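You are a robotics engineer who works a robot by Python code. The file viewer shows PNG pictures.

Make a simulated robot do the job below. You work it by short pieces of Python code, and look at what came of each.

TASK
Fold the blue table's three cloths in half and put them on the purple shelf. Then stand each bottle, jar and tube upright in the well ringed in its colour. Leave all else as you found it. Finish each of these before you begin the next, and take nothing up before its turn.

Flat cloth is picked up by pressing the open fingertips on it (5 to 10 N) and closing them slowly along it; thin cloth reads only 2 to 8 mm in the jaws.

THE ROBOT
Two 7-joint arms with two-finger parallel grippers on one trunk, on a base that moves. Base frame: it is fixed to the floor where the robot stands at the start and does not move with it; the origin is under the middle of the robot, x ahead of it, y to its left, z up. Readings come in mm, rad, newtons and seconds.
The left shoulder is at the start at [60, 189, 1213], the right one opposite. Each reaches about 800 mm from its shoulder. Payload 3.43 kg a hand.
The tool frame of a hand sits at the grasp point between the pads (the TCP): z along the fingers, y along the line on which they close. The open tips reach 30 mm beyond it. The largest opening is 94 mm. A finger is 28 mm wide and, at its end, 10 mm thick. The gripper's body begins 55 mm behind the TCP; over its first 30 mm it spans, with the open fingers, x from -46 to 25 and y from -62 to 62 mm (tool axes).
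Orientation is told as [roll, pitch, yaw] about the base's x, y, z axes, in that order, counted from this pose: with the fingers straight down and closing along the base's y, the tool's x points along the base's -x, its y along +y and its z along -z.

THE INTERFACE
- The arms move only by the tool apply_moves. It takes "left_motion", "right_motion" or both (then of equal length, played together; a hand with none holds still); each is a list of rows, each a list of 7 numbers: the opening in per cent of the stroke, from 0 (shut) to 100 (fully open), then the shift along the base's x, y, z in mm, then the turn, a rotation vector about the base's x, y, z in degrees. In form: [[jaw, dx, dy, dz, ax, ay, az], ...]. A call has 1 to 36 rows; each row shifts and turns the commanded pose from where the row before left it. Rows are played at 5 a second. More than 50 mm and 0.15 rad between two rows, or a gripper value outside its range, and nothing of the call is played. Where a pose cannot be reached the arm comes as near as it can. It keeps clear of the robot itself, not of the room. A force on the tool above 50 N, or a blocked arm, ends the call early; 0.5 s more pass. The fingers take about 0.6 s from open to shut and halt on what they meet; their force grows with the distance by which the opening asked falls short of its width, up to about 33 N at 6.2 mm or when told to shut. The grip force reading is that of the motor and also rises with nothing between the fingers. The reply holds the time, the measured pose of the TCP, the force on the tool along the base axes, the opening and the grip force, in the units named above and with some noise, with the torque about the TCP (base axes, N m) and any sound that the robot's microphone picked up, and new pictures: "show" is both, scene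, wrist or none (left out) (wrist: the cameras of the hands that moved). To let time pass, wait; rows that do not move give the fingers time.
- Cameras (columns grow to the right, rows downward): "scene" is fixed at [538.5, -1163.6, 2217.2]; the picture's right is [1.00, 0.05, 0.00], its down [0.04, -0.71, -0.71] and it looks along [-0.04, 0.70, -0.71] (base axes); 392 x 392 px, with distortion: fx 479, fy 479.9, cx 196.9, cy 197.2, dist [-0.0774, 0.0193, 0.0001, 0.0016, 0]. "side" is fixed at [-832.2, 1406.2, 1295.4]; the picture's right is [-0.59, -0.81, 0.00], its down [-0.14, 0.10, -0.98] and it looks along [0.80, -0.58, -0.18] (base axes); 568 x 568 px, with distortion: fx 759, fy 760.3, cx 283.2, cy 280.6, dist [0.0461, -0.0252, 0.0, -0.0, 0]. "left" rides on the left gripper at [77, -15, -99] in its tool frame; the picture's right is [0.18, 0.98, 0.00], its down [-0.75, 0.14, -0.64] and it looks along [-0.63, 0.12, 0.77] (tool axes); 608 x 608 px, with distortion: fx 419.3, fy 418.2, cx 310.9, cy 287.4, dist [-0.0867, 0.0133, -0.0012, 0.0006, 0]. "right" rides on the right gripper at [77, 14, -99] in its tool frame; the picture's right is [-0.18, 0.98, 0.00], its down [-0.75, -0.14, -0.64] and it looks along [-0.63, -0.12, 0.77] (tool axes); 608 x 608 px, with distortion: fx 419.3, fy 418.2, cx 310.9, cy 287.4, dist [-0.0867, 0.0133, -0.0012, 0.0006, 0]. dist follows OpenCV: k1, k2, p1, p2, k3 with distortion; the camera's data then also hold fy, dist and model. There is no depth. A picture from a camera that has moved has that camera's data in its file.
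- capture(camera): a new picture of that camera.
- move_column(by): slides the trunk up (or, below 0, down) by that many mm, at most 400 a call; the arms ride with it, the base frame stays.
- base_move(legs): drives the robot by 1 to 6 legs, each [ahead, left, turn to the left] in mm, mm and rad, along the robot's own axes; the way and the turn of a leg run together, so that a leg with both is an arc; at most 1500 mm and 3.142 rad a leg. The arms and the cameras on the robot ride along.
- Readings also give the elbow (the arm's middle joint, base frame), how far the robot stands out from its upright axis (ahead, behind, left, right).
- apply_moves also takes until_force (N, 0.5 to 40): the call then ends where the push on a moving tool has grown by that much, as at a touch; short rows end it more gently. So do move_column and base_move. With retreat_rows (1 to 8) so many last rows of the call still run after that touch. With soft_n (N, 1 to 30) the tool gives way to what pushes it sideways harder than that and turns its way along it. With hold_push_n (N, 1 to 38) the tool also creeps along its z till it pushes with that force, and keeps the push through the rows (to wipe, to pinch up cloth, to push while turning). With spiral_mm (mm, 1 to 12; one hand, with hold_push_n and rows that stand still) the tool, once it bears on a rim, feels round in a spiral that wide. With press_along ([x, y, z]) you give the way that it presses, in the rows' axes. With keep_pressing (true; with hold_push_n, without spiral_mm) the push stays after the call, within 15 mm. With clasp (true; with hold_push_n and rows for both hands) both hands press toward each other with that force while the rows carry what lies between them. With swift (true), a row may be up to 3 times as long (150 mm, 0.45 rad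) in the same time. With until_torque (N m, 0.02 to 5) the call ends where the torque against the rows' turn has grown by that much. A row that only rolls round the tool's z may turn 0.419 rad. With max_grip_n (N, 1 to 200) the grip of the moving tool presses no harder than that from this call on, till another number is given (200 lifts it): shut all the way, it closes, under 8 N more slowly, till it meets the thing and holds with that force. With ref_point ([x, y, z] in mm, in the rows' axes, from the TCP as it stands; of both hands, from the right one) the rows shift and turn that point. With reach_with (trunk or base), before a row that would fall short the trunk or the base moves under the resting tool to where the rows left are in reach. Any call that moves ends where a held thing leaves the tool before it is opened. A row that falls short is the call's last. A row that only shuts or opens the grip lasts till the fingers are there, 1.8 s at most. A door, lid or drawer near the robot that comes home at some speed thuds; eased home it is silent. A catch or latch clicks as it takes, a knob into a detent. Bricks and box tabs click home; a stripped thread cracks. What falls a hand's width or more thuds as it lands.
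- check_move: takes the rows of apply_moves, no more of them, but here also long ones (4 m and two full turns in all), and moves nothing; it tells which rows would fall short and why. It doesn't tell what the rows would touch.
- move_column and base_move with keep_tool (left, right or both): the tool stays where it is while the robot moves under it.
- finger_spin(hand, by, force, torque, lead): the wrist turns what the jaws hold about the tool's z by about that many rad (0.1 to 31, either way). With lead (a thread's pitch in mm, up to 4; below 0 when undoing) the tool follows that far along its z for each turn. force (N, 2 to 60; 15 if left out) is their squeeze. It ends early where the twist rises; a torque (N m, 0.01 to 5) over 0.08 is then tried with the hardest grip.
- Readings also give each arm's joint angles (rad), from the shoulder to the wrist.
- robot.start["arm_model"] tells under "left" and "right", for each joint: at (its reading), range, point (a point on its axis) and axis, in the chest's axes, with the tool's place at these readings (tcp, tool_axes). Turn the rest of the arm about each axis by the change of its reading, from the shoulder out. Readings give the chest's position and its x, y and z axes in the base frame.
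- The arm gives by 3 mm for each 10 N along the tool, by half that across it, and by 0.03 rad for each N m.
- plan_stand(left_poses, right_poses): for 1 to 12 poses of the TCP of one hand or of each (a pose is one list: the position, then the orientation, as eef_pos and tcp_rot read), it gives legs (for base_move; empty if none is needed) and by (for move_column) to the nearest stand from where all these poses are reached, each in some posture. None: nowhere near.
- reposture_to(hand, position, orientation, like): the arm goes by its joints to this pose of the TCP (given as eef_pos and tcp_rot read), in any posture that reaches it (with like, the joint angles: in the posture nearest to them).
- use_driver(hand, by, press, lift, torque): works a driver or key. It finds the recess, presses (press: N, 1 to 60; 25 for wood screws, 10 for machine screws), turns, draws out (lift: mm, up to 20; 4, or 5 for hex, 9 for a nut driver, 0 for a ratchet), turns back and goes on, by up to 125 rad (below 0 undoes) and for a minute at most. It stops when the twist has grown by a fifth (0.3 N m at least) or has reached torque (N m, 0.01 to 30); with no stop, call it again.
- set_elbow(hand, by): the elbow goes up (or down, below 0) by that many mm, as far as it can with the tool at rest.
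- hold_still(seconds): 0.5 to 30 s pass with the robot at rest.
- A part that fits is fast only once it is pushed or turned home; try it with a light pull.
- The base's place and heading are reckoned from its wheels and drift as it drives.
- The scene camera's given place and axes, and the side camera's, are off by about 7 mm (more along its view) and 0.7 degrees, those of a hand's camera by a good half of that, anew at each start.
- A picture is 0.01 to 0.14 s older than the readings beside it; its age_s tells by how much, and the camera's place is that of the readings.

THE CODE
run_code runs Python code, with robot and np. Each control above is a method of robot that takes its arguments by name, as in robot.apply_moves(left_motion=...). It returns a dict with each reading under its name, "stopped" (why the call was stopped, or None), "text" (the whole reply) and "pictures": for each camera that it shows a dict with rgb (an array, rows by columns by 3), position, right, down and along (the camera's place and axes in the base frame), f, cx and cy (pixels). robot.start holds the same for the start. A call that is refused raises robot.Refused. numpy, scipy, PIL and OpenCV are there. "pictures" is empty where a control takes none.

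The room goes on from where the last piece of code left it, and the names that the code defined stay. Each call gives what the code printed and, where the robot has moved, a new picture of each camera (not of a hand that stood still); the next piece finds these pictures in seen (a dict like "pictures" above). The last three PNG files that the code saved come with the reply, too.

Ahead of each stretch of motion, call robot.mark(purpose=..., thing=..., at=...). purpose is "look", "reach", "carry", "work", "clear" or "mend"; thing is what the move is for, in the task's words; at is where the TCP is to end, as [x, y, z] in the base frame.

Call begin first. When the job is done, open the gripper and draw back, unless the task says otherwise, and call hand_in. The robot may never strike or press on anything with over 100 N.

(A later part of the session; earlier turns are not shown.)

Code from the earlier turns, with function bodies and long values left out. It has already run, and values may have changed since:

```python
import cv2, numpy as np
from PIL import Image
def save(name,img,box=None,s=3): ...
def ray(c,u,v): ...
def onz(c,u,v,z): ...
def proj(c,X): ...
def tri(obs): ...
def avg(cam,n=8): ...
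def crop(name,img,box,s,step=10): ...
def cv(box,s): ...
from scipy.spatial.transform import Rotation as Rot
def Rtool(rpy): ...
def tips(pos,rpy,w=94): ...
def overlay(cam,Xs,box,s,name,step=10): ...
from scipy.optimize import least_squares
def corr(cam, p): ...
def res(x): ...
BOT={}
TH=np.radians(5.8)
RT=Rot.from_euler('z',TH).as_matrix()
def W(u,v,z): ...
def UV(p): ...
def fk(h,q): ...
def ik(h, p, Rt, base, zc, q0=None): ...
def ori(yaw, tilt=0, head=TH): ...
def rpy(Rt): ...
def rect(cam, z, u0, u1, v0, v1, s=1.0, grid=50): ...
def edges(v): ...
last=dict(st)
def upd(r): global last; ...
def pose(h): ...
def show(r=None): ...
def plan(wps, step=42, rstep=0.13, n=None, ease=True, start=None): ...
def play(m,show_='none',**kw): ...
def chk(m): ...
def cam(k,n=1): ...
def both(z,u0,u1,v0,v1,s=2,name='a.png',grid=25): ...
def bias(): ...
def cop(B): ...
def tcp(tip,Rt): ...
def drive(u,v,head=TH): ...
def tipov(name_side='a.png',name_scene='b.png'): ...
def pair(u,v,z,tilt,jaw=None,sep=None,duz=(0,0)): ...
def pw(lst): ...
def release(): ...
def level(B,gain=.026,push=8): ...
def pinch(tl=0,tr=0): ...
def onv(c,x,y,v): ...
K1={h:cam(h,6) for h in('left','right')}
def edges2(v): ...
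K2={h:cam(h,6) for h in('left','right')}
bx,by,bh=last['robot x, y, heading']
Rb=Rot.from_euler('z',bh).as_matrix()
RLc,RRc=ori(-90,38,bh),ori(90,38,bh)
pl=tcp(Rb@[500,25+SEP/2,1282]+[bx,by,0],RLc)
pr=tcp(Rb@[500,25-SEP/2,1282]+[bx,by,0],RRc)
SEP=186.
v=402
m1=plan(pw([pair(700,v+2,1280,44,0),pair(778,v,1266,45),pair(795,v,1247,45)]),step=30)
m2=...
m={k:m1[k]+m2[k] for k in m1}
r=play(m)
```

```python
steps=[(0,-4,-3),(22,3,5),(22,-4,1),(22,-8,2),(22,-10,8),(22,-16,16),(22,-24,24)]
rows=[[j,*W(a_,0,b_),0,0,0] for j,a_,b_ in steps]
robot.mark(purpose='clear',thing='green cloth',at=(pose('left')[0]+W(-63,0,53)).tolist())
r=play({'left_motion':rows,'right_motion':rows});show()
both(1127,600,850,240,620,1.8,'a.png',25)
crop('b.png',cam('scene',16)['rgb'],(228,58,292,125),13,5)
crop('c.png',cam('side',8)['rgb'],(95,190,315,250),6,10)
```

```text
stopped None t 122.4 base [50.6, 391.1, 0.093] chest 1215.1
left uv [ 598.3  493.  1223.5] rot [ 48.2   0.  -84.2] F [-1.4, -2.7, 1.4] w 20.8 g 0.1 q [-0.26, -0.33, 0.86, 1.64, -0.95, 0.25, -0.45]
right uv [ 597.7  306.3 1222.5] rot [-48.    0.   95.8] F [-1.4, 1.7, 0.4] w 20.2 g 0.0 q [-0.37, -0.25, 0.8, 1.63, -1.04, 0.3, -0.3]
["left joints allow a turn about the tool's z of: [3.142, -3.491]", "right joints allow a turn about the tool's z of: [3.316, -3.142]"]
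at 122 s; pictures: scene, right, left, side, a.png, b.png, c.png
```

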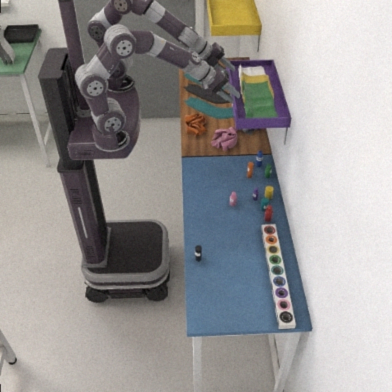

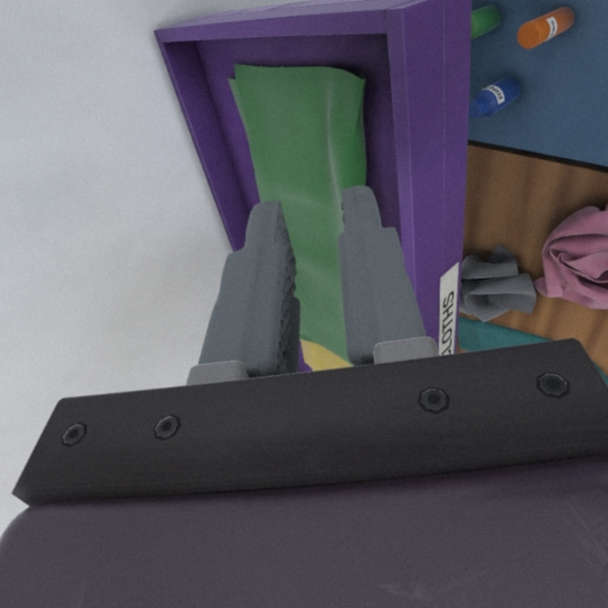

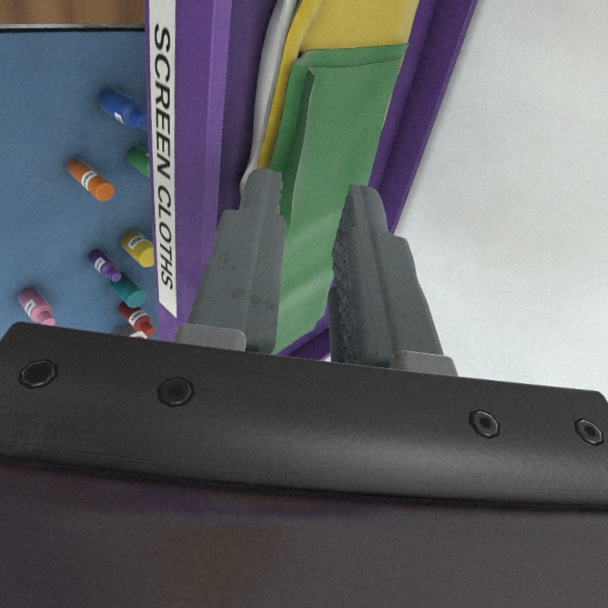

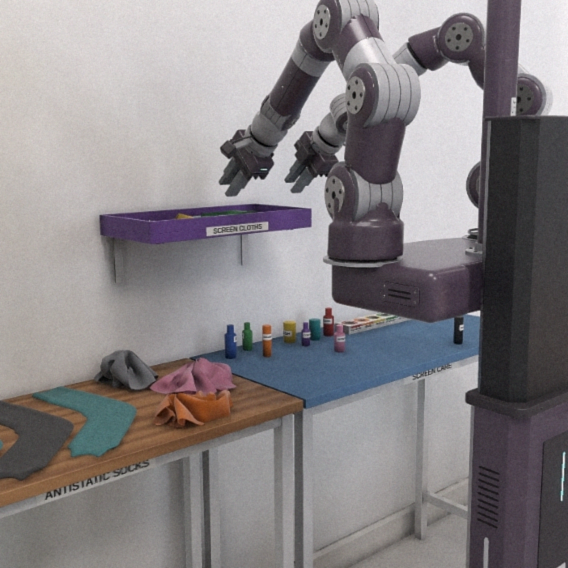

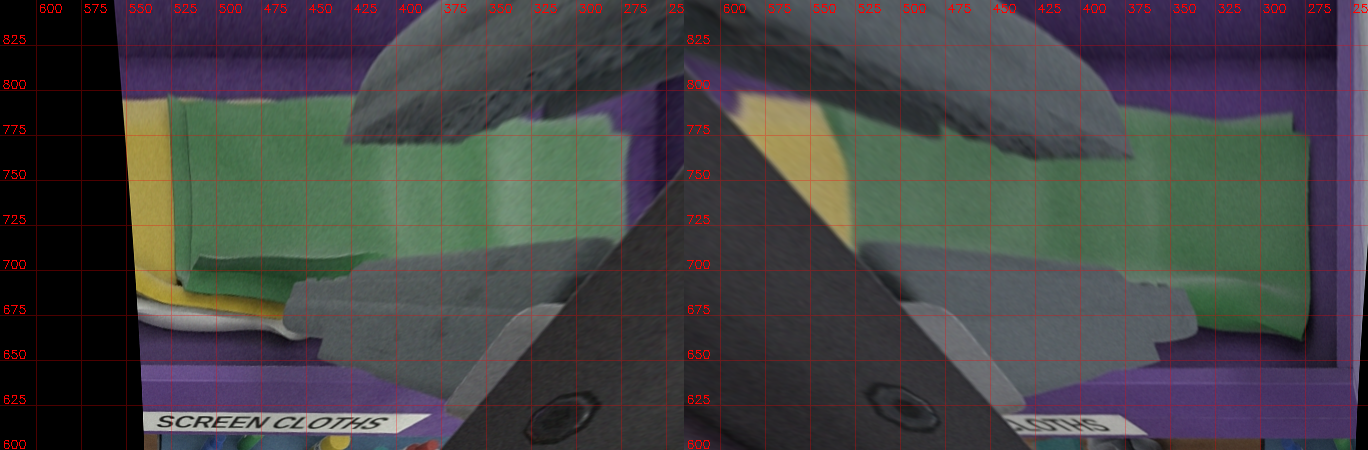

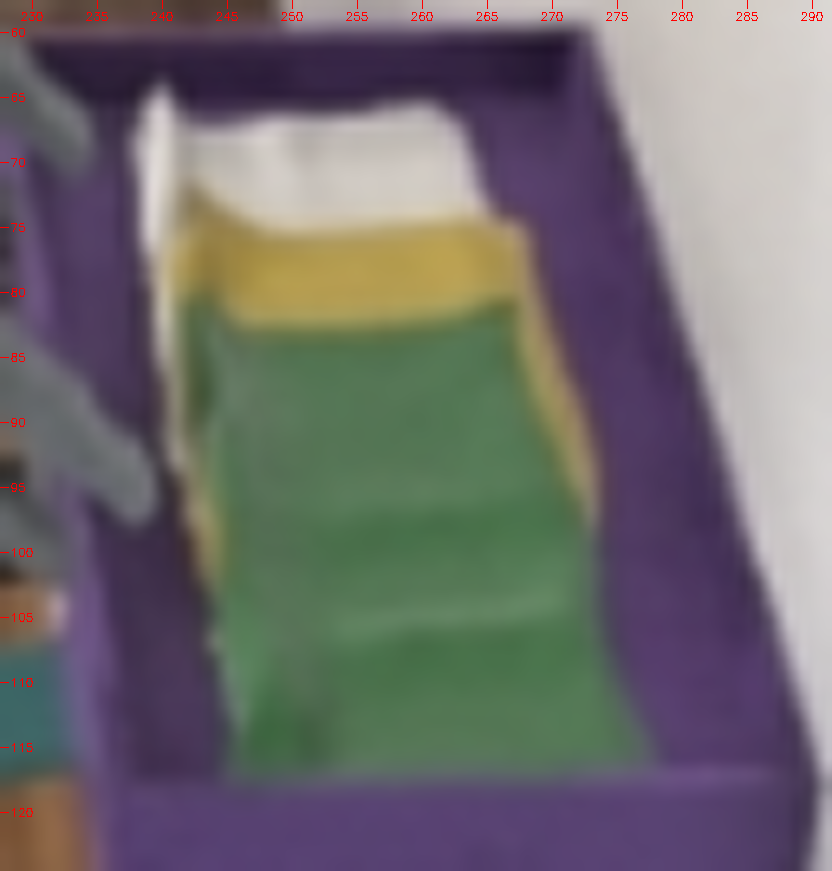

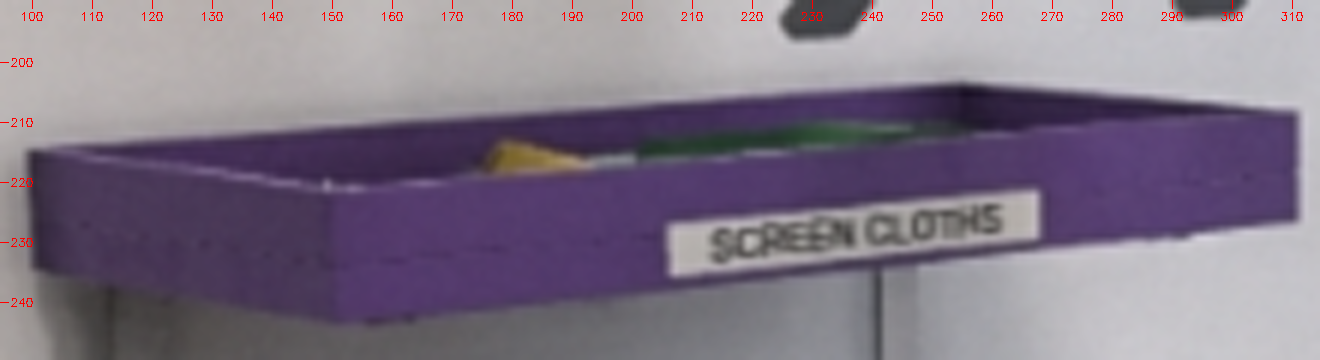

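```python
cS=cam('scene',8);cD=cam('side',16)
crop('a.png',cD['rgb'],(215,298,365,365),9,10)
crop('b.png',cS['rgb'],(50,60,200,320),4,10)
bu=UV([*last['robot x, y, heading'][:2],0]);print('base',bu)
for nm,(x,y),z in(('chest front',(139,112),1090),('chest right',(125,150),1090),('base fr',(170,262),250),('base fr2',(170,225),250),('base r',(130,284),220),('wheel',(157,301),0)):
    print(nm,(UV(onz(cS,x,y,z))-bu).round(0))
WELL=dict(zip('red orange yellow green teal blue purple pink black'.split(),[(743,-6-48*i) for i in range(9)]))
BUV={k:UV(v) for k,v in BOT.items()}
def seg_box(p,q,lo,hi):
    s=np.linspace(0,1,15)[:,None];P=p+(q-p)*s
    return np.linalg.norm(np.maximum(0,np.maximum(lo-P,P-hi)),axis=1).min()
SLO,SHI=np.array([618,250,1102.]),np.array([830,690,1146.])
def clear(J,p):
    Ju=J@RT;pu=UV(p)
    return min(seg_box(Ju[5],Ju[4],SLO,SHI),seg_box(Ju[4],Ju[3],SLO,SHI),seg_box(Ju[5],Ju[6],SLO,SHI))
def evalp(h,u,v,z,t,hd,b,zc,q0=None):
    Rt=ori(0,t,TH+np.radians(hd));p=W(u,v,z)-18*Rt[:,2];bb=W(b[0],b[1],0)
    q,e,J=ik(h,p,Rt,(bb[0],bb[1],TH),zc,q0);return q,e,clear(J,p),np.linalg.norm(J[5]-J[1])
for b,zc in(((200,60),1215),((240,60),1215),((240,60),1150),((280,60),1215)):
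    print(b,zc)
    sh=np.array([b[0]+58,b[1]-190])
    for k in WELL:
        out=[]
        for t in(0,15,25,35,45,55):
            ok=True;cl=999;ex=0
            for (u,v) in(BUV[k][:2],WELL[k]):
                hd=np.degrees(np.arctan2(v-sh[1],u-sh[0]))
                for dz in(0,50):
                    q,e,c_,d=evalp('right',u,v,BUV[k][2]-8+dz,t,hd,b,zc)
                    ok&=e<1 and q[5]<.9;cl=min(cl,c_);ex=max(ex,d)
            if ok: out.append((t,int(cl),int(ex)))
        print(' ',k,out)
```

```text
base [ 89.86408169 383.98439659   0.        ]
chest front [ 156.    7. 1090.]
chest right [ 115. -229. 1090.]
base fr [ 244. -112.  250.]
base fr2 [244. 138. 250.]
base r [  42. -218.  220.]
wheel [ 162. -182.    0.]
(200, 60) 1215
  red [(0, 182, 547), (15, 201, 494), (25, 214, 464), (35, 227, 440), (45, 241, 425), (55, 256, 419)]
  orange [(25, 0, 564), (35, 26, 538), (45, 62, 520), (55, 95, 510)]
  yellow [(15, 89, 571), (25, 110, 541), (35, 133, 516), (45, 154, 500), (55, 172, 493)]
  green [(45, 53, 575), (55, 79, 564)]
  teal [(0, 124, 570), (15, 151, 518), (25, 169, 488), (35, 187, 466), (45, 206, 451), (55, 221, 446)]
  blue [(55, 40, 587)]
  purple [(15, 96, 522), (25, 118, 492), (35, 140, 469), (45, 164, 454), (55, 187, 448)]
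  pink [(0, 91, 550), (15, 131, 497), (25, 158, 468), (35, 183, 445), (45, 208, 430), (55, 228, 425)]
  black [(15, 399, 516), (25, 403, 485), (35, 408, 461), (45, 410, 446), (55, 410, 440)]
(240, 60) 1215
  red [(0, 182, 511), (15, 202, 459), (25, 216, 429), (35, 230, 407), (45, 244, 393), (55, 255, 389)]
  orange [(15, 0, 569), (25, 0, 538), (35, 29, 513), (45, 62, 495), (55, 93, 486)]
  yellow [(15, 91, 539), (25, 113, 509), (35, 136, 486), (45, 157, 471), (55, 173, 465)]
  green [(25, 0, 592), (35, 27, 566), (45, 55, 548), (55, 79, 538)]
  teal [(0, 124, 537), (15, 153, 485), (25, 172, 456), (35, 191, 434), (45, 208, 421), (55, 220, 418)]
  blue [(35, 0, 593), (45, 4, 574), (55, 32, 562)]
  purple [(0, 64, 544), (15, 98, 491), (25, 120, 462), (35, 144, 440), (45, 167, 426), (55, 187, 422)]
  pink [(0, 91, 515), (15, 132, 463), (25, 160, 434), (35, 185, 412), (45, 209, 399), (55, 216, 396)]
  black [(0, 382, 535), (15, 390, 482), (25, 395, 453), (35, 398, 430), (55, 392, 411)]
(240, 60) 1150
  red [(0, 182, 497), (15, 202, 442), (25, 216, 409), (35, 230, 382), (45, 244, 363), (55, 259, 354)]
  orange [(15, 0, 556), (25, 0, 522), (35, 29, 493), (45, 63, 471), (55, 96, 458)]
  yellow [(15, 91, 522), (25, 113, 489), (35, 136, 462), (45, 158, 443), (55, 175, 432)]
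  green [(25, 1, 577), (35, 28, 548), (45, 56, 526), (55, 81, 511)]
  teal [(0, 124, 521), (15, 153, 466), (25, 172, 434), (35, 191, 408), (45, 210, 390), (55, 224, 382)]
  blue [(35, 0, 578), (45, 6, 555), (55, 34, 539)]
  purple [(0, 64, 529), (15, 98, 473), (25, 120, 441), (35, 144, 414), (45, 167, 396), (55, 191, 386)]
  pink [(0, 91, 500), (15, 132, 445), (25, 160, 412), (35, 185, 386), (45, 210, 368), (55, 227, 359)]
  black [(0, 389, 521), (15, 400, 466), (25, 404, 433), (35, 408, 406)]
(280, 60) 1215
  red [(0, 182, 477), (15, 204, 425), (25, 218, 396), (35, 233, 375), (45, 247, 363), (55, 251, 361)]
  orange [(15, 0, 544), (25, 0, 513), (35, 32, 488), (45, 63, 471), (55, 91, 463)]
  yellow [(0, 58, 561), (15, 93, 508), (25, 116, 479), (35, 140, 456), (45, 160, 442), (55, 174, 438)]
  green [(25, 3, 565), (35, 29, 539), (45, 57, 521), (55, 81, 512)]
  teal [(0, 124, 504), (15, 155, 453), (25, 175, 425), (35, 195, 404), (45, 209, 393), (55, 214, 392)]
  blue [(35, 0, 570), (45, 4, 550), (55, 29, 539)]
  purple [(0, 64, 514), (15, 100, 462), (25, 124, 433), (35, 148, 412), (45, 171, 399), (55, 181, 397)]
  pink [(0, 91, 481), (15, 134, 430), (25, 162, 401), (45, 198, 370), (55, 206, 369)]
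  black [(0, 375, 503), (15, 381, 450), (25, 386, 421)]
at 122 s; pictures: a.png, b.png
```

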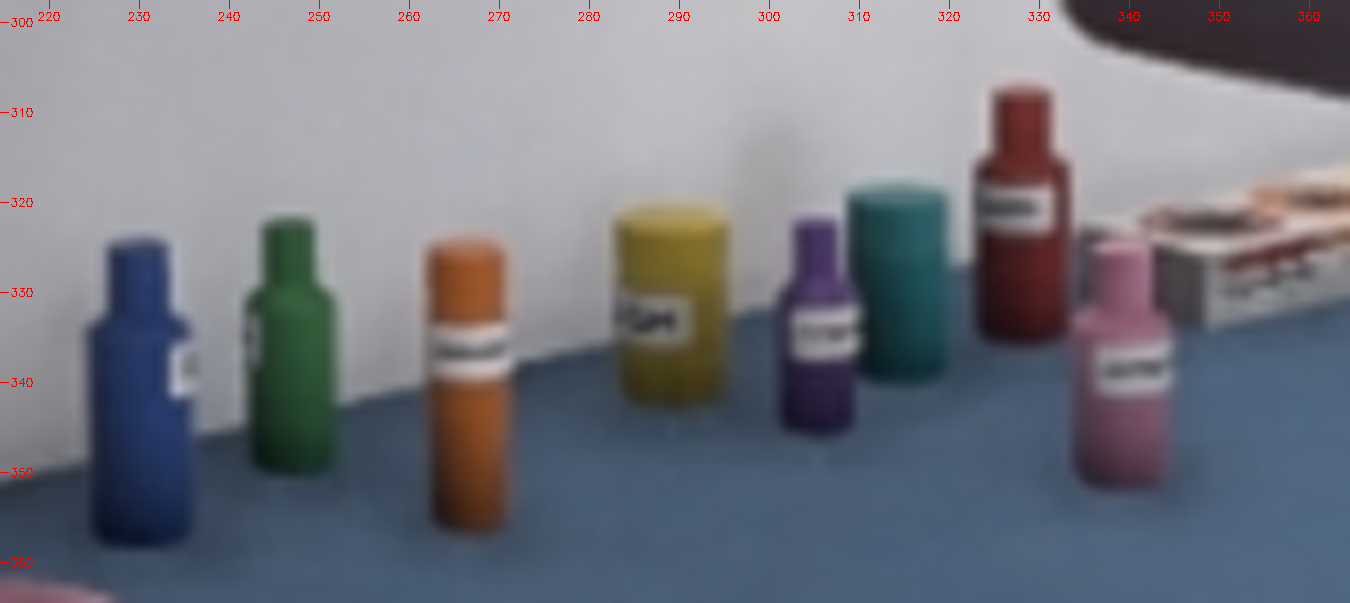

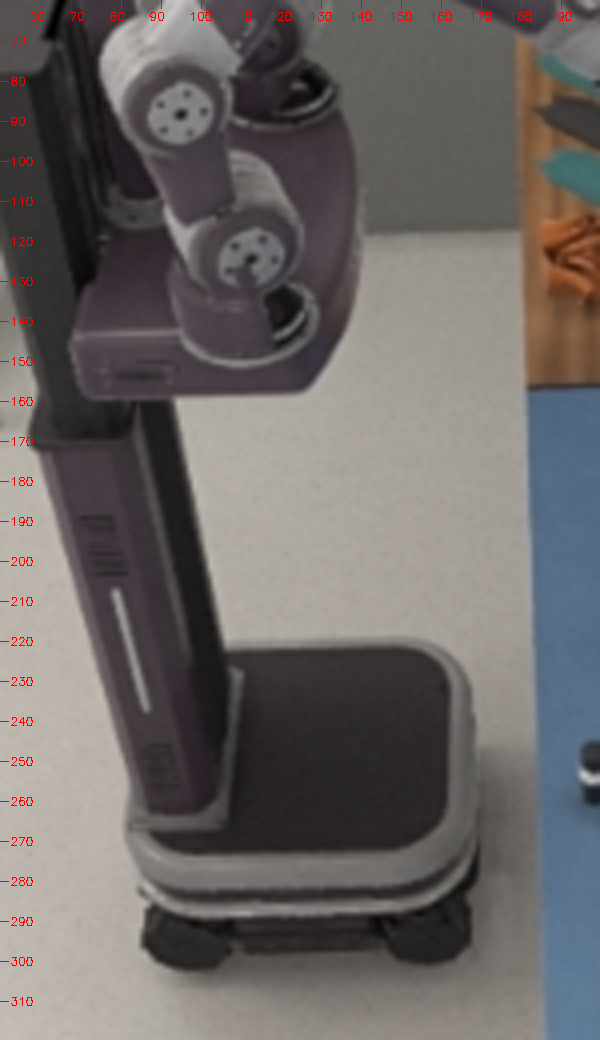

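```python
for b,zc in(((220,100),1215),((220,140),1215)):
    print(b,zc)
    sh=np.array([b[0]+58,b[1]-190])
    for k in ('blue','green','orange'):
        u,v=BUV[k][:2];print(' ',k,'radial',round(np.degrees(np.arctan2(v-sh[1],u-sh[0]))))
        for t in(45,50,55,60):
            out=[]
            for hd in(0,15,30,45,60):
                ok=True;cl=999
                for dz in(0,15):
                    q,e,c_,d=evalp('right',u,v,BUV[k][2]-10+dz,t,hd,b,zc);ok&=e<1 and q[5]<.9;cl=min(cl,c_)
                out.append((hd,int(cl),int(d)) if ok else None)
            print('    ',t,out)
    for k in ('purple','pink','black'):
        u,v=WELL[k];hd=np.degrees(np.arctan2(v-sh[1],u-sh[0]))
        print(' ',k,[(t,round(r_[1]),round(r_[0][5],2),int(r_[3])) for t in(10,20,30) for r_ in [evalp('right',u,v,880,t,hd,b,zc)]])
bnow=(90,384)
for h,k in(('left','blue'),('right','green'),('right','orange'),('right','blue')):
    u,v=BUV[k][:2];print(h,k,[(t,hd,round(r_[1]),int(r_[2]),int(r_[3])) for t in(40,45,50) for hd in ((-15,0) if h=='left' else (0,15)) for r_ in [evalp(h,u,v,BUV[k][2],t,hd,bnow,1215)]])
```

```text
(220, 100) 1215
  blue radial 46
     45 [None, (15, 57, 581), (30, 39, 562), (45, 20, 555), (60, 31, 561)]
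     50 [None, (15, 72, 576), (30, 52, 555), (45, 33, 548), (60, 44, 554)]
     55 [None, (15, 86, 574), (30, 64, 551), (45, 47, 543), (60, 57, 550)]
     60 [None, (15, 100, 573), (30, 76, 549), (45, 60, 540), (60, 70, 548)]
  green radial 39
     45 [(0, 46, 574), (15, 30, 549), (30, 42, 535), (45, 70, 533), (60, 93, 545)]
     50 [(0, 63, 571), (15, 44, 544), (30, 53, 529), (45, 81, 527), (60, 106, 540)]
     55 [(0, 80, 571), (15, 58, 541), (30, 65, 525), (45, 91, 523), (60, 118, 536)]
     60 [(0, 95, 572), (15, 71, 541), (30, 77, 523), (45, 101, 521), (60, 129, 536)]
  orange radial 44
     45 [(0, 98, 528), (15, 85, 500), (30, 73, 482), (45, 72, 476), (60, 83, 483)]
     50 [(0, 115, 527), (15, 99, 496), (30, 87, 476), (45, 86, 470), (60, 96, 478)]
     55 [(0, 129, 528), (15, 111, 495), (30, 99, 473), (45, 99, 466), (60, 109, 475)]
     60 [(0, 143, 530), (15, 122, 496), (30, 110, 473), (45, 109, 466), (60, 119, 475)]
  purple [(10, 0, np.float64(0.38), 482), (20, 0, np.float64(0.07), 449), (30, 0, np.float64(-0.22), 420)]
  pink [(10, 0, np.float64(0.46), 503), (20, 0, np.float64(0.14), 469), (30, 0, np.float64(-0.16), 440)]
  black [(10, 0, np.float64(0.55), 527), (20, 0, np.float64(0.23), 493), (30, 0, np.float64(0.0), 463)]
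(220, 140) 1215
  blue radial 43
     45 [(0, 62, 579), (15, 49, 551), (30, 32, 534), (45, 13, 529), (60, 22, 537)]
     50 [(0, 80, 577), (15, 63, 546), (30, 45, 527), (45, 24, 522), (60, 35, 531)]
     55 [(0, 96, 576), (15, 76, 544), (30, 57, 523), (45, 37, 517), (60, 47, 527)]
     60 [(0, 112, 577), (15, 89, 543), (30, 68, 521), (45, 49, 515), (60, 58, 526)]
  green radial 36
     45 [(0, 42, 546), (15, 21, 523), (30, 35, 511), (45, 64, 512), (60, 87, 526)]
     50 [(0, 60, 543), (15, 35, 518), (30, 44, 505), (45, 74, 506), (60, 99, 521)]
     55 [(0, 76, 543), (15, 48, 515), (30, 55, 501), (45, 83, 503), (60, 111, 519)]
     60 [(0, 89, 544), (15, 60, 515), (30, 65, 500), (45, 92, 501), (60, 121, 519)]
  orange radial 41
     45 [(0, 98, 498), (15, 81, 471), (30, 68, 455), (45, 67, 451), (60, 78, 461)]
     50 [(0, 113, 496), (15, 94, 467), (30, 81, 450), (45, 80, 446), (60, 91, 457)]
     55 [(0, 127, 497), (15, 106, 466), (30, 92, 447), (45, 91, 443), (60, 102, 455)]
     60 [(0, 139, 500), (15, 116, 467), (30, 102, 447), (45, 101, 443), (60, 112, 455)]
  purple [(10, 0, np.float64(0.44), 499), (20, 0, np.float64(0.13), 465), (30, 0, np.float64(-0.17), 437)]
  pink [(10, 0, np.float64(0.53), 523), (20, 0, np.float64(0.21), 489), (30, 0, np.float64(0.0), 459)]
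  black [(10, 0, np.float64(0.65), 549), (20, 0, np.float64(0.31), 515), (30, 0, np.float64(0.0), 485)]
left blue [(40, -15, 0, 37, 520), (40, 0, 0, 41, 527), (45, -15, 0, 52, 512), (45, 0, 0, 57, 519), (50, -15, 0, 66, 505), (50, 0, 0, 72, 514)]
right green [(40, 0, 0, 27, 543), (40, 15, 0, 23, 540), (45, 0, 0, 41, 535), (45, 15, 0, 39, 532), (50, 0, 0, 56, 529), (50, 15, 0, 52, 525)]
right orange [(40, 0, 0, 77, 469), (40, 15, 0, 74, 465), (45, 0, 0, 92, 462), (45, 15, 0, 88, 458), (50, 0, 0, 106, 458), (50, 15, 0, 101, 452)]
right blue [(40, 0, 0, 43, 536), (40, 15, 0, 38, 527), (45, 0, 0, 58, 528), (45, 15, 0, 53, 519), (50, 0, 0, 74, 522), (50, 15, 0, 68, 512)]
at 122 s; pictures: none, as the robot has not moved
```

```python
bx,by,bh=last['robot x, y, heading'];Rb=Rot.from_euler('z',bh).as_matrix();ob=np.array([bx,by,0])
def rel(x,y,z): return Rb@np.array([x,y,z],float)+ob
Rl=ori(-30,0,bh+np.radians(0));Rr=ori(0,15,bh+np.radians(60))
wl=[(rel(400,220,1200),ori(-70,25,bh),40),(rel(230,400,1080),Rl,60)]
wr=[(rel(390,-120,1170),ori(80,24,bh),40),(rel(235,-245,950),Rr,45)]
m=plan({'left':wl,'right':wr},step=44)
chk(m)
for t,hd,(u,v),z in((15,60,BUV['black'][:2],845),(15,60,BUV['black'][:2],900),(15,0,WELL['black'],845),(15,0,WELL['black'],900),(15,-20,WELL['black'],900)):
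    q,e,c_,d=evalp('right',u,v,z,t,hd,(230,110),1215);print(q.round(2),round(e),round(d))
q,e,J=ik('left',wl[1][0],Rl,(bx,by,bh),1215);print(q.round(2),e,((J-ob)@Rb).round(0))
```

```text
13 rows: every row is in reach
[ 0.56  0.33  1.24  1.84 -0.79 -0.37 -0.85] 0 230
[ 0.56  0.19  1.06  2.09 -0.93 -0.33 -0.7 ] 0 197
[ 0.66  1.31  0.03  1.17 -2.77 -0.45  2.16] 0 527
[ 0.66  1.05  0.28  1.09  0.32  0.53 -0.93] 0 513
[ 0.63  1.04  0.26  1.17  0.17  0.43 -0.42] 0 505
[ 0.89  0.08  0.36  2.19 -0.    0.51 -1.41] 0.004415874573682276 [[  58.  188. 1116.]
 [  58.  188. 1216.]
 [  66.  197. 1374.]
 [ 127.  273. 1503.]
 [ 173.  330. 1445.]
 [ 230.  400. 1285.]
 [ 230.  400. 1215.]]
at 122 s; pictures: scene, side
```

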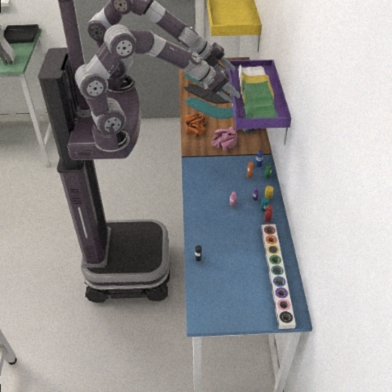

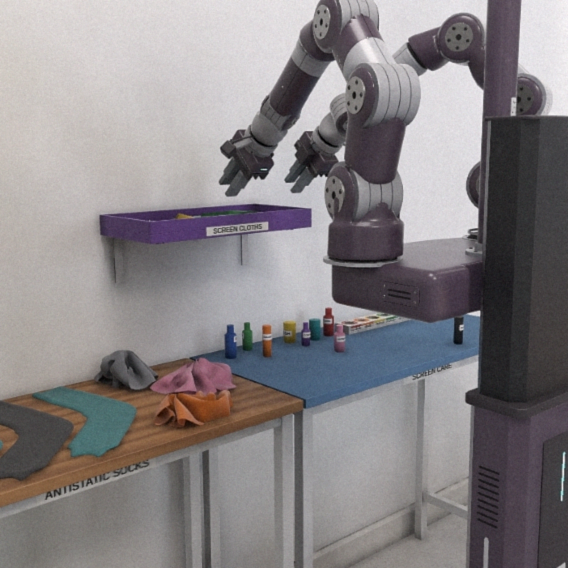

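```python
robot.mark(purpose='reach',thing='black tube',at=W(465,-135,950).tolist())
r=play(m);show()
def legs_to(pts,head=TH):
    x,y,h=last['robot x, y, heading'];out=[]
    for u,v in pts:
        t=W(u,v,0);th=head-h
        d=Rot.from_euler('z',-(h+th/2)).as_matrix()@np.array([t[0]-x,t[1]-y,0])/np.sinc(th/2/np.pi)
        out.append([float(d[0]),float(d[1]),float(th)]);x,y,h=t[0],t[1],head
    return out
if not r['stopped']:
    r=upd(robot.base_move(legs=legs_to([(125,150),(230,110)])));show();print(UV([*r['robot x, y, heading'][:2],0]))
```

```text
stopped None t 126.5 base [50.6, 391.1, 0.093] chest 1212.0
left uv [ 323.4  783.  1079.4] rot [ -0.3   0.1 -25. ] F [-0.7, -0.8, 0.2] w 56.8 g 0.1 q [0.9, 0.23, 0.07, 2.37, -0.0, 0.48, -1.42]
right uv [322.9 136.6 950.3] rot [  0.  -15.1  65.5] F [-0.8, 0.8, 0.8] w 43.2 g 0.0 q [0.61, -0.24, 1.31, 1.97, 1.1, 0.3, -2.75]
["left joints allow a turn about the tool's z of: [1.571, -4.363]", "right joints allow a turn about the tool's z of: [1.047, -0.349]"]
stopped None t 129.5 base [210.3, 131.8, 0.099] chest 1212.2
left uv [ 462.5  510.1 1079.3] rot [ -0.3   0.2 -24.6] F [-0.2, -0.7, 0.3] w 56.8 g 0.1 q [0.9, 0.22, 0.07, 2.37, -0.0, 0.48, -1.42]
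right uv [ 466.6 -135.6  949.5] rot [  0.1 -15.1  65.8] F [-0.7, 0.7, 0.7] w 43.2 g 0.0 q [0.61, -0.24, 1.31, 1.97, 1.11, 0.3, -2.75]
[]
[222.54263304 109.87313813   0.        ]
at 129 s; pictures: scene, right, left, side
```

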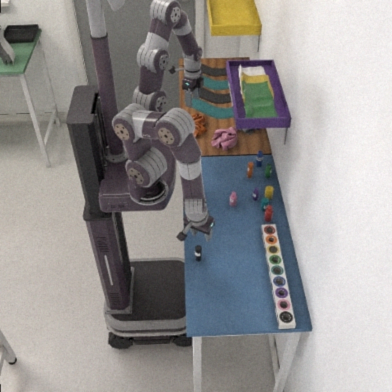

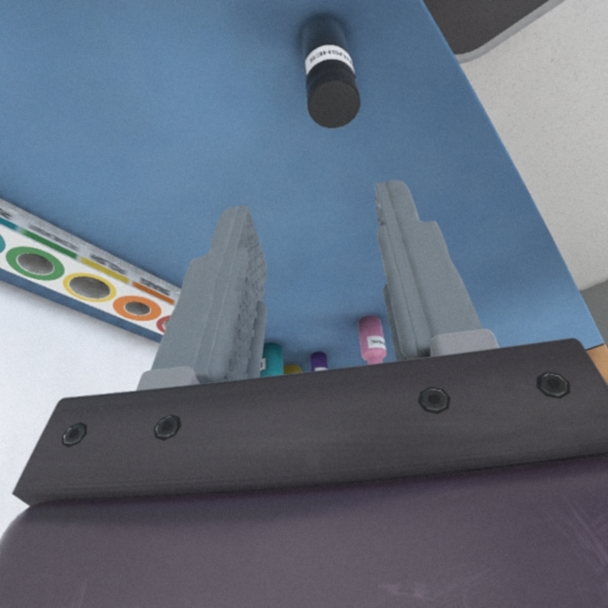

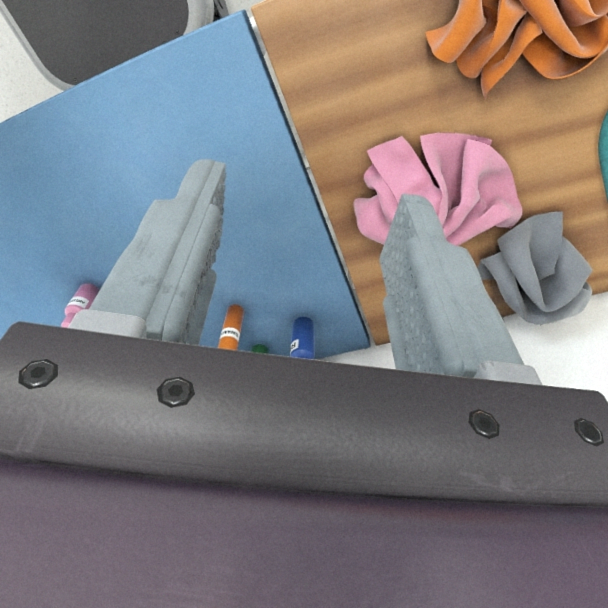

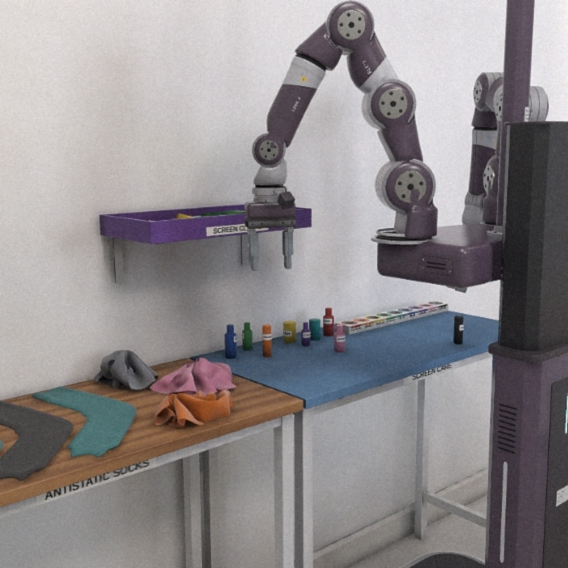

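```python
from scipy.ndimage import map_coordinates, gaussian_filter
def prep(c,sig=.7):
    if 'sm' not in c or c.get('sig')!=sig: c['sm']=np.stack([gaussian_filter(c['rgb'][...,i].astype(float),sig) for i in range(3)],-1);c['sig']=sig
    return c['sm']
def find_edges(c,p,n,rng):
    sm=prep(c);s=np.arange(-rng-1,rng+1.01,.25)
    xy=p[:,None,:]+n[:,None,:]*s[None,:,None]
    val=np.stack([map_coordinates(sm[...,i],[xy[...,1],xy[...,0]],order=1,mode='nearest') for i in range(3)],-1)
    g=np.linalg.norm(val[:,8:]-val[:,:-8],axis=-1);sc=s[4:-4]
    gw=g*(1-.35*(sc/rng)**2);i=gw.argmax(1);off=[]
    for k,j in enumerate(i):
        lo,hi=max(0,j-4),min(len(sc),j+5);w=np.maximum(g[k,lo:hi]-.7*g[k,j],0);off.append((w*sc[lo:hi]).sum()/max(w.sum(),1e-9))
    ok=(g.max(1)>9)&(p[:,0]>3)&(p[:,0]<604)&(p[:,1]>3)&(p[:,1]<604)
    return np.array(off),ok
def grip_mask(c,h='right',w=None):
    # pixels covered by the hand's own fingers and body
    M=np.zeros((608,608),np.uint8);pos,Rt=c['tcp'];w=c['w'] if w is None else w
    for sy in(1,-1):
        for (z0,z1,th) in((-60,8,19),(0,31,11.5)):
            P=[pos+Rt@np.array([sx*15,sy*(w/2+o),z]) for sx in(1,-1) for o in(-1,th) for z in(z0,z1)]
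            cv2.fillConvexPoly(M,cv2.convexHull(proj(c,P).astype(np.int32)),1)
    cv2.fillConvexPoly(M,np.array([[0,400],[607,330],[607,607],[0,607]]),1)
    return cv2.dilate(M,np.ones((5,5)))
def snap(n=4,h='right'):
    c=cam(h,n);c['tcp']=pose(h);c['w']=last[h+'_gripper_width'];c['mask']=grip_mask(c);return c
def fit(cams,model,x0,prior,rngs=(10,6,3,2.5,2),verbose=True):
    # model(x,c)->(P,Q): contour points and points a little outward; prior: sigma for each parameter
    x0=np.array(x0,float);prior=np.array(prior,float);x=x0.copy();free=prior>0
    for rng in rngs:
        obs=[]
        for c in cams:
            P,T=model(x,c)[:2];p=proj(c,P);t=proj(c,T)-p;n=np.c_[t[:,1],-t[:,0]];n/=np.linalg.norm(n,axis=1)[:,None]+1e-9
            off,ok=find_edges(c,p,n,rng);pi=np.clip(p.round().astype(int),0,607)
            ok&=((P-c['position'])@c['along']>20)
            if 'mask' in c: ok&=c['mask'][pi[:,1],pi[:,0]]==0
            obs.append((p+n*off[:,None],n,ok))
        def f(y):
            xx=x0.copy();xx[free]=y;r=[]
            for c,(q,n,ok) in zip(cams,obs): r.append((((proj(c,model(xx,c)[0])-q)*n).sum(1))[ok])
            return np.r_[np.concatenate(r),3*(y-x0[free])/prior[free]]
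        s=least_squares(f,x[free],loss='cauchy',f_scale=max(.6,rng/4));x[free]=s.x
    res_=s.fun[:-free.sum()]
    if verbose: print('fit',x.round(2).tolist(),'n',len(res_),'med',np.median(np.abs(res_)).round(2),'inl',(np.abs(res_)<1).mean().round(2))
    return x
def circ(ce,r,th,ax=None):
    e1,e2=np.array([1.,0,0]),np.array([0,1.,0])
    if ax is not None: e1=np.cross(e2,ax);e1/=np.linalg.norm(e1);e2=np.cross(ax,e1)
    d=np.cos(th)[:,None]*e1+np.sin(th)[:,None]*e2;t=-np.sin(th)[:,None]*e1+np.cos(th)[:,None]*e2
    return ce+r*d,ce+r*d+.2*t
NAMES=list(WELL)
def rack_model(idx,holes=()):
    # x: u,v of first listed well, z, heading(deg), ring radius, pitch, hole radii...
    def m(x,c):
        P,T=[],[];a_=np.radians(x[3]);th=np.linspace(0,2*np.pi,48,endpoint=False)
        ce=lambda i:W(x[0]+(i-idx[0])*x[5]*np.sin(a_),x[1]-(i-idx[0])*x[5]*np.cos(a_),x[2])
        for i in idx:
            p,t=circ(ce(i),x[4],th);P.append(p);T.append(t)
        for j,i in enumerate(holes):
            p,t=circ(ce(i),x[6+j],th);P.append(p);T.append(t)
        return np.vstack(P),np.vstack(T)
    return m
def draw(c,PP,name,pad=30,s=None,cols=((255,0,0),(0,255,0),(255,255,0))):
    ps=[proj(c,P) for P in PP];allp=np.vstack(ps);allp=allp[(allp>0).all(1)&(allp<608).all(1)]
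    lo=np.maximum(allp.min(0)-pad,0).astype(int);hi=np.minimum(allp.max(0)+pad,608).astype(int)
    s=s or max(1,min(7,int(1000/(hi-lo).max())));crop(name,c['rgb'],(*lo,*hi),s,20);im=np.array(Image.open(name))
    for p,col in zip(ps,cols):
        for q in p:
            if np.isfinite(q).all() and abs(q).max()<2000: cv2.circle(im,(int(round(((q[0]-lo[0]+.5)*s-.5)*4)),int(round(((q[1]-lo[1]+.5)*s-.5)*4))),5,col,-1,cv2.LINE_AA,2)
    Image.fromarray(im).save(name)
HR0=dict(zip(NAMES,[16.3,12.3,18,14,16.5,16,12.6,14.6,13]))
idx=[2,3,4,5,6,7]
xl=fit([K1['left']],rack_model(idx),[744,-117,803,0,22.5,48],[10,10,10,3,2,0])
xl=fit([K1['left']],rack_model(idx,idx),list(xl)+[HR0[NAMES[i]] for i in idx],[0,0,0,0,0,0]+[2]*6,rngs=(2,2))
idx2=[0,1,2,3,4]
xr=fit([K1['right']],rack_model(idx2),[745,-16,803,0,22.5,48],[10,10,10,3,2,0])
xr=fit([K1['right']],rack_model(idx2,idx2),list(xr)+[HR0[NAMES[i]] for i in idx2],[0,0,0,0,0,0]+[2]*5,rngs=(2,2))
idx3=[5,6,7,8]
x3=fit([K2['right']],rack_model(idx3),[742,-259,803,0,22.5,48],[10,10,10,3,2,0])
x3=fit([K2['right']],rack_model(idx3,idx3),list(x3)+[HR0[NAMES[i]] for i in idx3],[0,0,0,0,0,0]+[2]*4,rngs=(2,2))
draw(K2['right'],[rack_model(idx3,idx3)(x3,None)[0]],'a.png')
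draw(K1['right'],[rack_model(idx2,idx2)(xr,None)[0]],'b.png')
```

```text
fit [742.39, -116.18, 807.63, -0.49, 22.54, 48.0] n 288 med 0.06 inl 0.96
fit [742.39, -116.18, 807.63, -0.49, 22.54, 48.0, 17.15, 13.08, 15.46, 14.37, 11.4, 13.83] n 576 med 0.13 inl 0.98
fit [743.79, -17.65, 806.33, -0.06, 22.5, 48.0] n 240 med 0.09 inl 1.0
fit [743.79, -17.65, 806.33, -0.06, 22.5, 48.0, 14.69, 11.19, 16.99, 12.96, 15.63] n 480 med 0.16 inl 0.99
fit [740.28, -256.85, 806.24, -0.01, 22.63, 48.0] n 171 med 0.09 inl 1.0
fit [740.28, -256.85, 806.24, -0.01, 22.63, 48.0, 14.6, 11.76, 14.11, 14.18] n 342 med 0.17 inl 1.0
at 129 s; pictures: a.png, b.png
```

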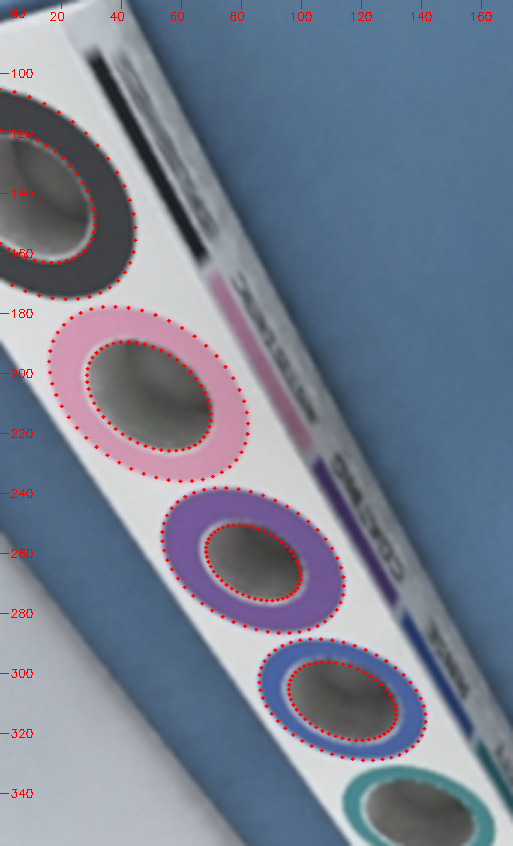

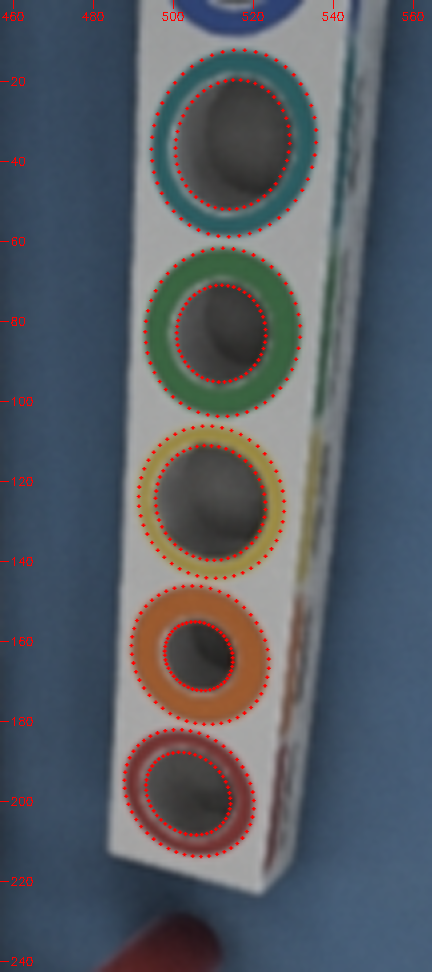

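```python
HR=dict(zip(NAMES,[15.0,11.6,17.3,13.3,15.8,14.7,11.8,14.1,13.2]))
# radius, cap radius, height, shoulder height
DIM={'blue':[13.5,8,82,58],'green':[12.2,6.8,71,48],'orange':[10.8,10.5,78,60],'yellow':[16.3,16.3,56,40],'purple':[10.8,5.8,62,42],'teal':[14.7,14.7,55,40],'red':[14,8.3,76,52],'pink':[13,7.3,67,46],'black':[12,12,72,55]}
def bot_model(k,top=True,bottom=True):
    # x: u,v,z of the bottom's middle, r, cap r, height, lean along u and v (deg)
    def m(x,c):
        b=W(*x[:3]);ax=W(np.tan(np.radians(x[6])),np.tan(np.radians(x[7])),1);ax/=np.linalg.norm(ax)
        r,rc,H=x[3:6];sh_=DIM[k][3];P,T=[],[]
        d=c['position']-b;d=d-ax*(d@ax);Dn=np.linalg.norm(d);a0=np.arctan2(d[1],d[0])
        for rr,zs in((r,np.linspace(4,sh_-3,14)),(rc,np.linspace(H-14,H-2.5,6))):
            for sg in(1,-1):
                th=np.array([a0+sg*np.arccos(min(rr/Dn,.99))])
                for z in zs:
                    p,_=circ(b+ax*z,rr,th,ax);P.append(p);T.append(p+.2*ax)
        if bottom:
            p,t=circ(b+ax*.6,r-.5,a0+np.linspace(-1.15,1.15,22),ax);P.append(p);T.append(t)
        if top:
            p,t=circ(b+ax*(H-.3),rc-.3,a0+np.pi+np.linspace(-1.3,1.3,18),ax);P.append(p);T.append(t)
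        return np.vstack(P),np.vstack(T)
    return m
c0=snap()
for z in(853,): print(UV(onz(c0,333.5,103,z)))
print(UV(onz(c0,322,33,781)))
g=UV(onz(c0,333.5,103,853))
xb=fit([c0],bot_model('black'),[g[0],g[1],781,12,12,72,0,0],[10,10,0,2,2,5,0,0])
draw(c0,[bot_model('black')(xb,c0)[0]],'a.png')
idx=[1,2,3]
xr=fit([c0],rack_model(idx),[743,-58,806,0,22.55,48],[10,10,3,2,0,0],rngs=(14,8,4,2,2))
draw(c0,[rack_model(idx)(xr,None)[0]],'b.png')
```

```text
[ 455.72254991 -129.74832925  853.        ]
[ 456.14053137 -130.29730752  781.        ]
fit [455.11, -131.12, 781.0, 10.86, 11.39, 76.74, 0.0, 0.0] n 79 med 0.31 inl 0.81
fit [739.66, -65.08, 805.02, 0.37, 22.55, 48.0] n 130 med 0.12 inl 0.96
at 129 s; pictures: a.png, b.png
```

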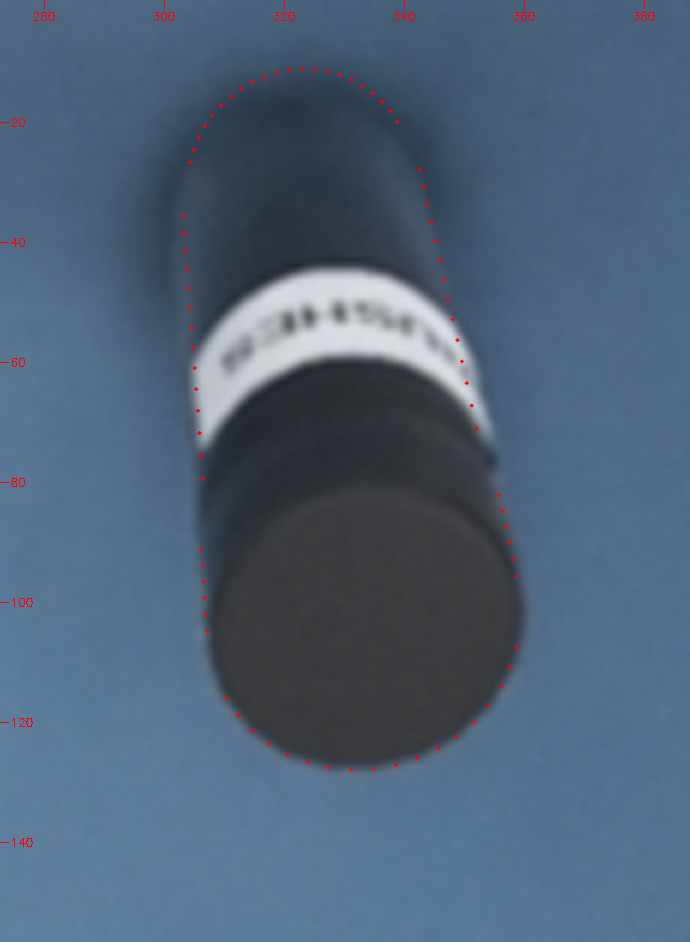

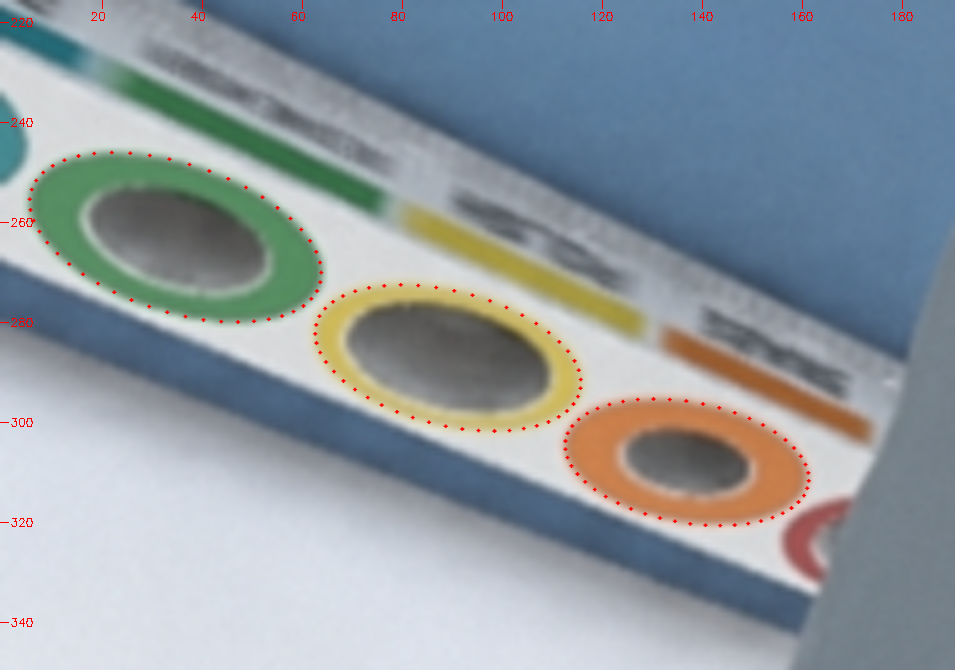

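```python
def gp(u,v,z,t,hd,off=18):
    Rt=ori(0,t,TH+np.radians(hd));return W(u,v,z)-off*Rt[:,2],Rt
def showr(r=None):
    r=r or last;h='right'
    print('stopped',r['stopped'],'t',r['time'],'uv',UV(r[h+'_eef_pos']).round(1),'rot',np.degrees(r[h+'_tcp_rot']).round(1),'F',r[h+'_contact_force'],'w',r[h+'_gripper_width'],'g',r[h+'_grasp_force'],'q',np.round(r[h+'_joint angles'],2).tolist(),'base',r['robot x, y, heading'],r['chest position'][2])
    ex=[l for l in r['text'].split('\n') if not l.startswith(('left','right','time','trunk','robot x','stands','chest','stopped'))]
    if ex: print(ex)
def mv(wps,**kw): return plan({'right':wps},**kw)
def intool(P):
    p,Rt=pose('right');return (Rt.T@(np.array(P)-p)).round(2)
p1,R1=gp(456,-130,885,15,60);p2,_=gp(456,-130,845,15,60)
m=mv([(p1,R1,45),(p2,R1,45)],step=26);chk(m)
robot.mark(purpose='reach',thing='black tube',at=p2.tolist())
r=play(m);showr()
c1=snap()
xb=fit([c0,c1],bot_model('black'),[456,-130,781,11.3,11.3,75,0,0],[10,10,3,2,2,5,0,0])
draw(c1,[bot_model('black')(xb,c1)[0]],'a.png')
print(intool(W(xb[0],xb[1],845)))
```

```text
6 rows: right hand would fall short: row 5 (row 5: joint 3, 7 at its end (1 is at the shoulder); short by 15.0 mm and 0.0 rad; another posture of the arm reaches the last pose; with reach_with the robot looks for a place from which the rows are in reach)
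stopped None t 131.0 uv [ 452.9 -133.8  883.9] rot [  0.  -15.1  65.8] F [-0.6, 0.6, 0.6] w 43.2 g 0.0 q [0.64, -0.22, 1.66, 1.67, 1.32, 0.27, -3.01] base [210.2, 131.8, 0.099] 1209.7
fit [455.57, -130.45, 778.65, 11.04, 11.45, 77.79, 0.0, 0.0] n 99 med 0.44 inl 0.74
[ 6.06 -0.65 38.65]
at 131 s; pictures: scene, right, side, a.png
```

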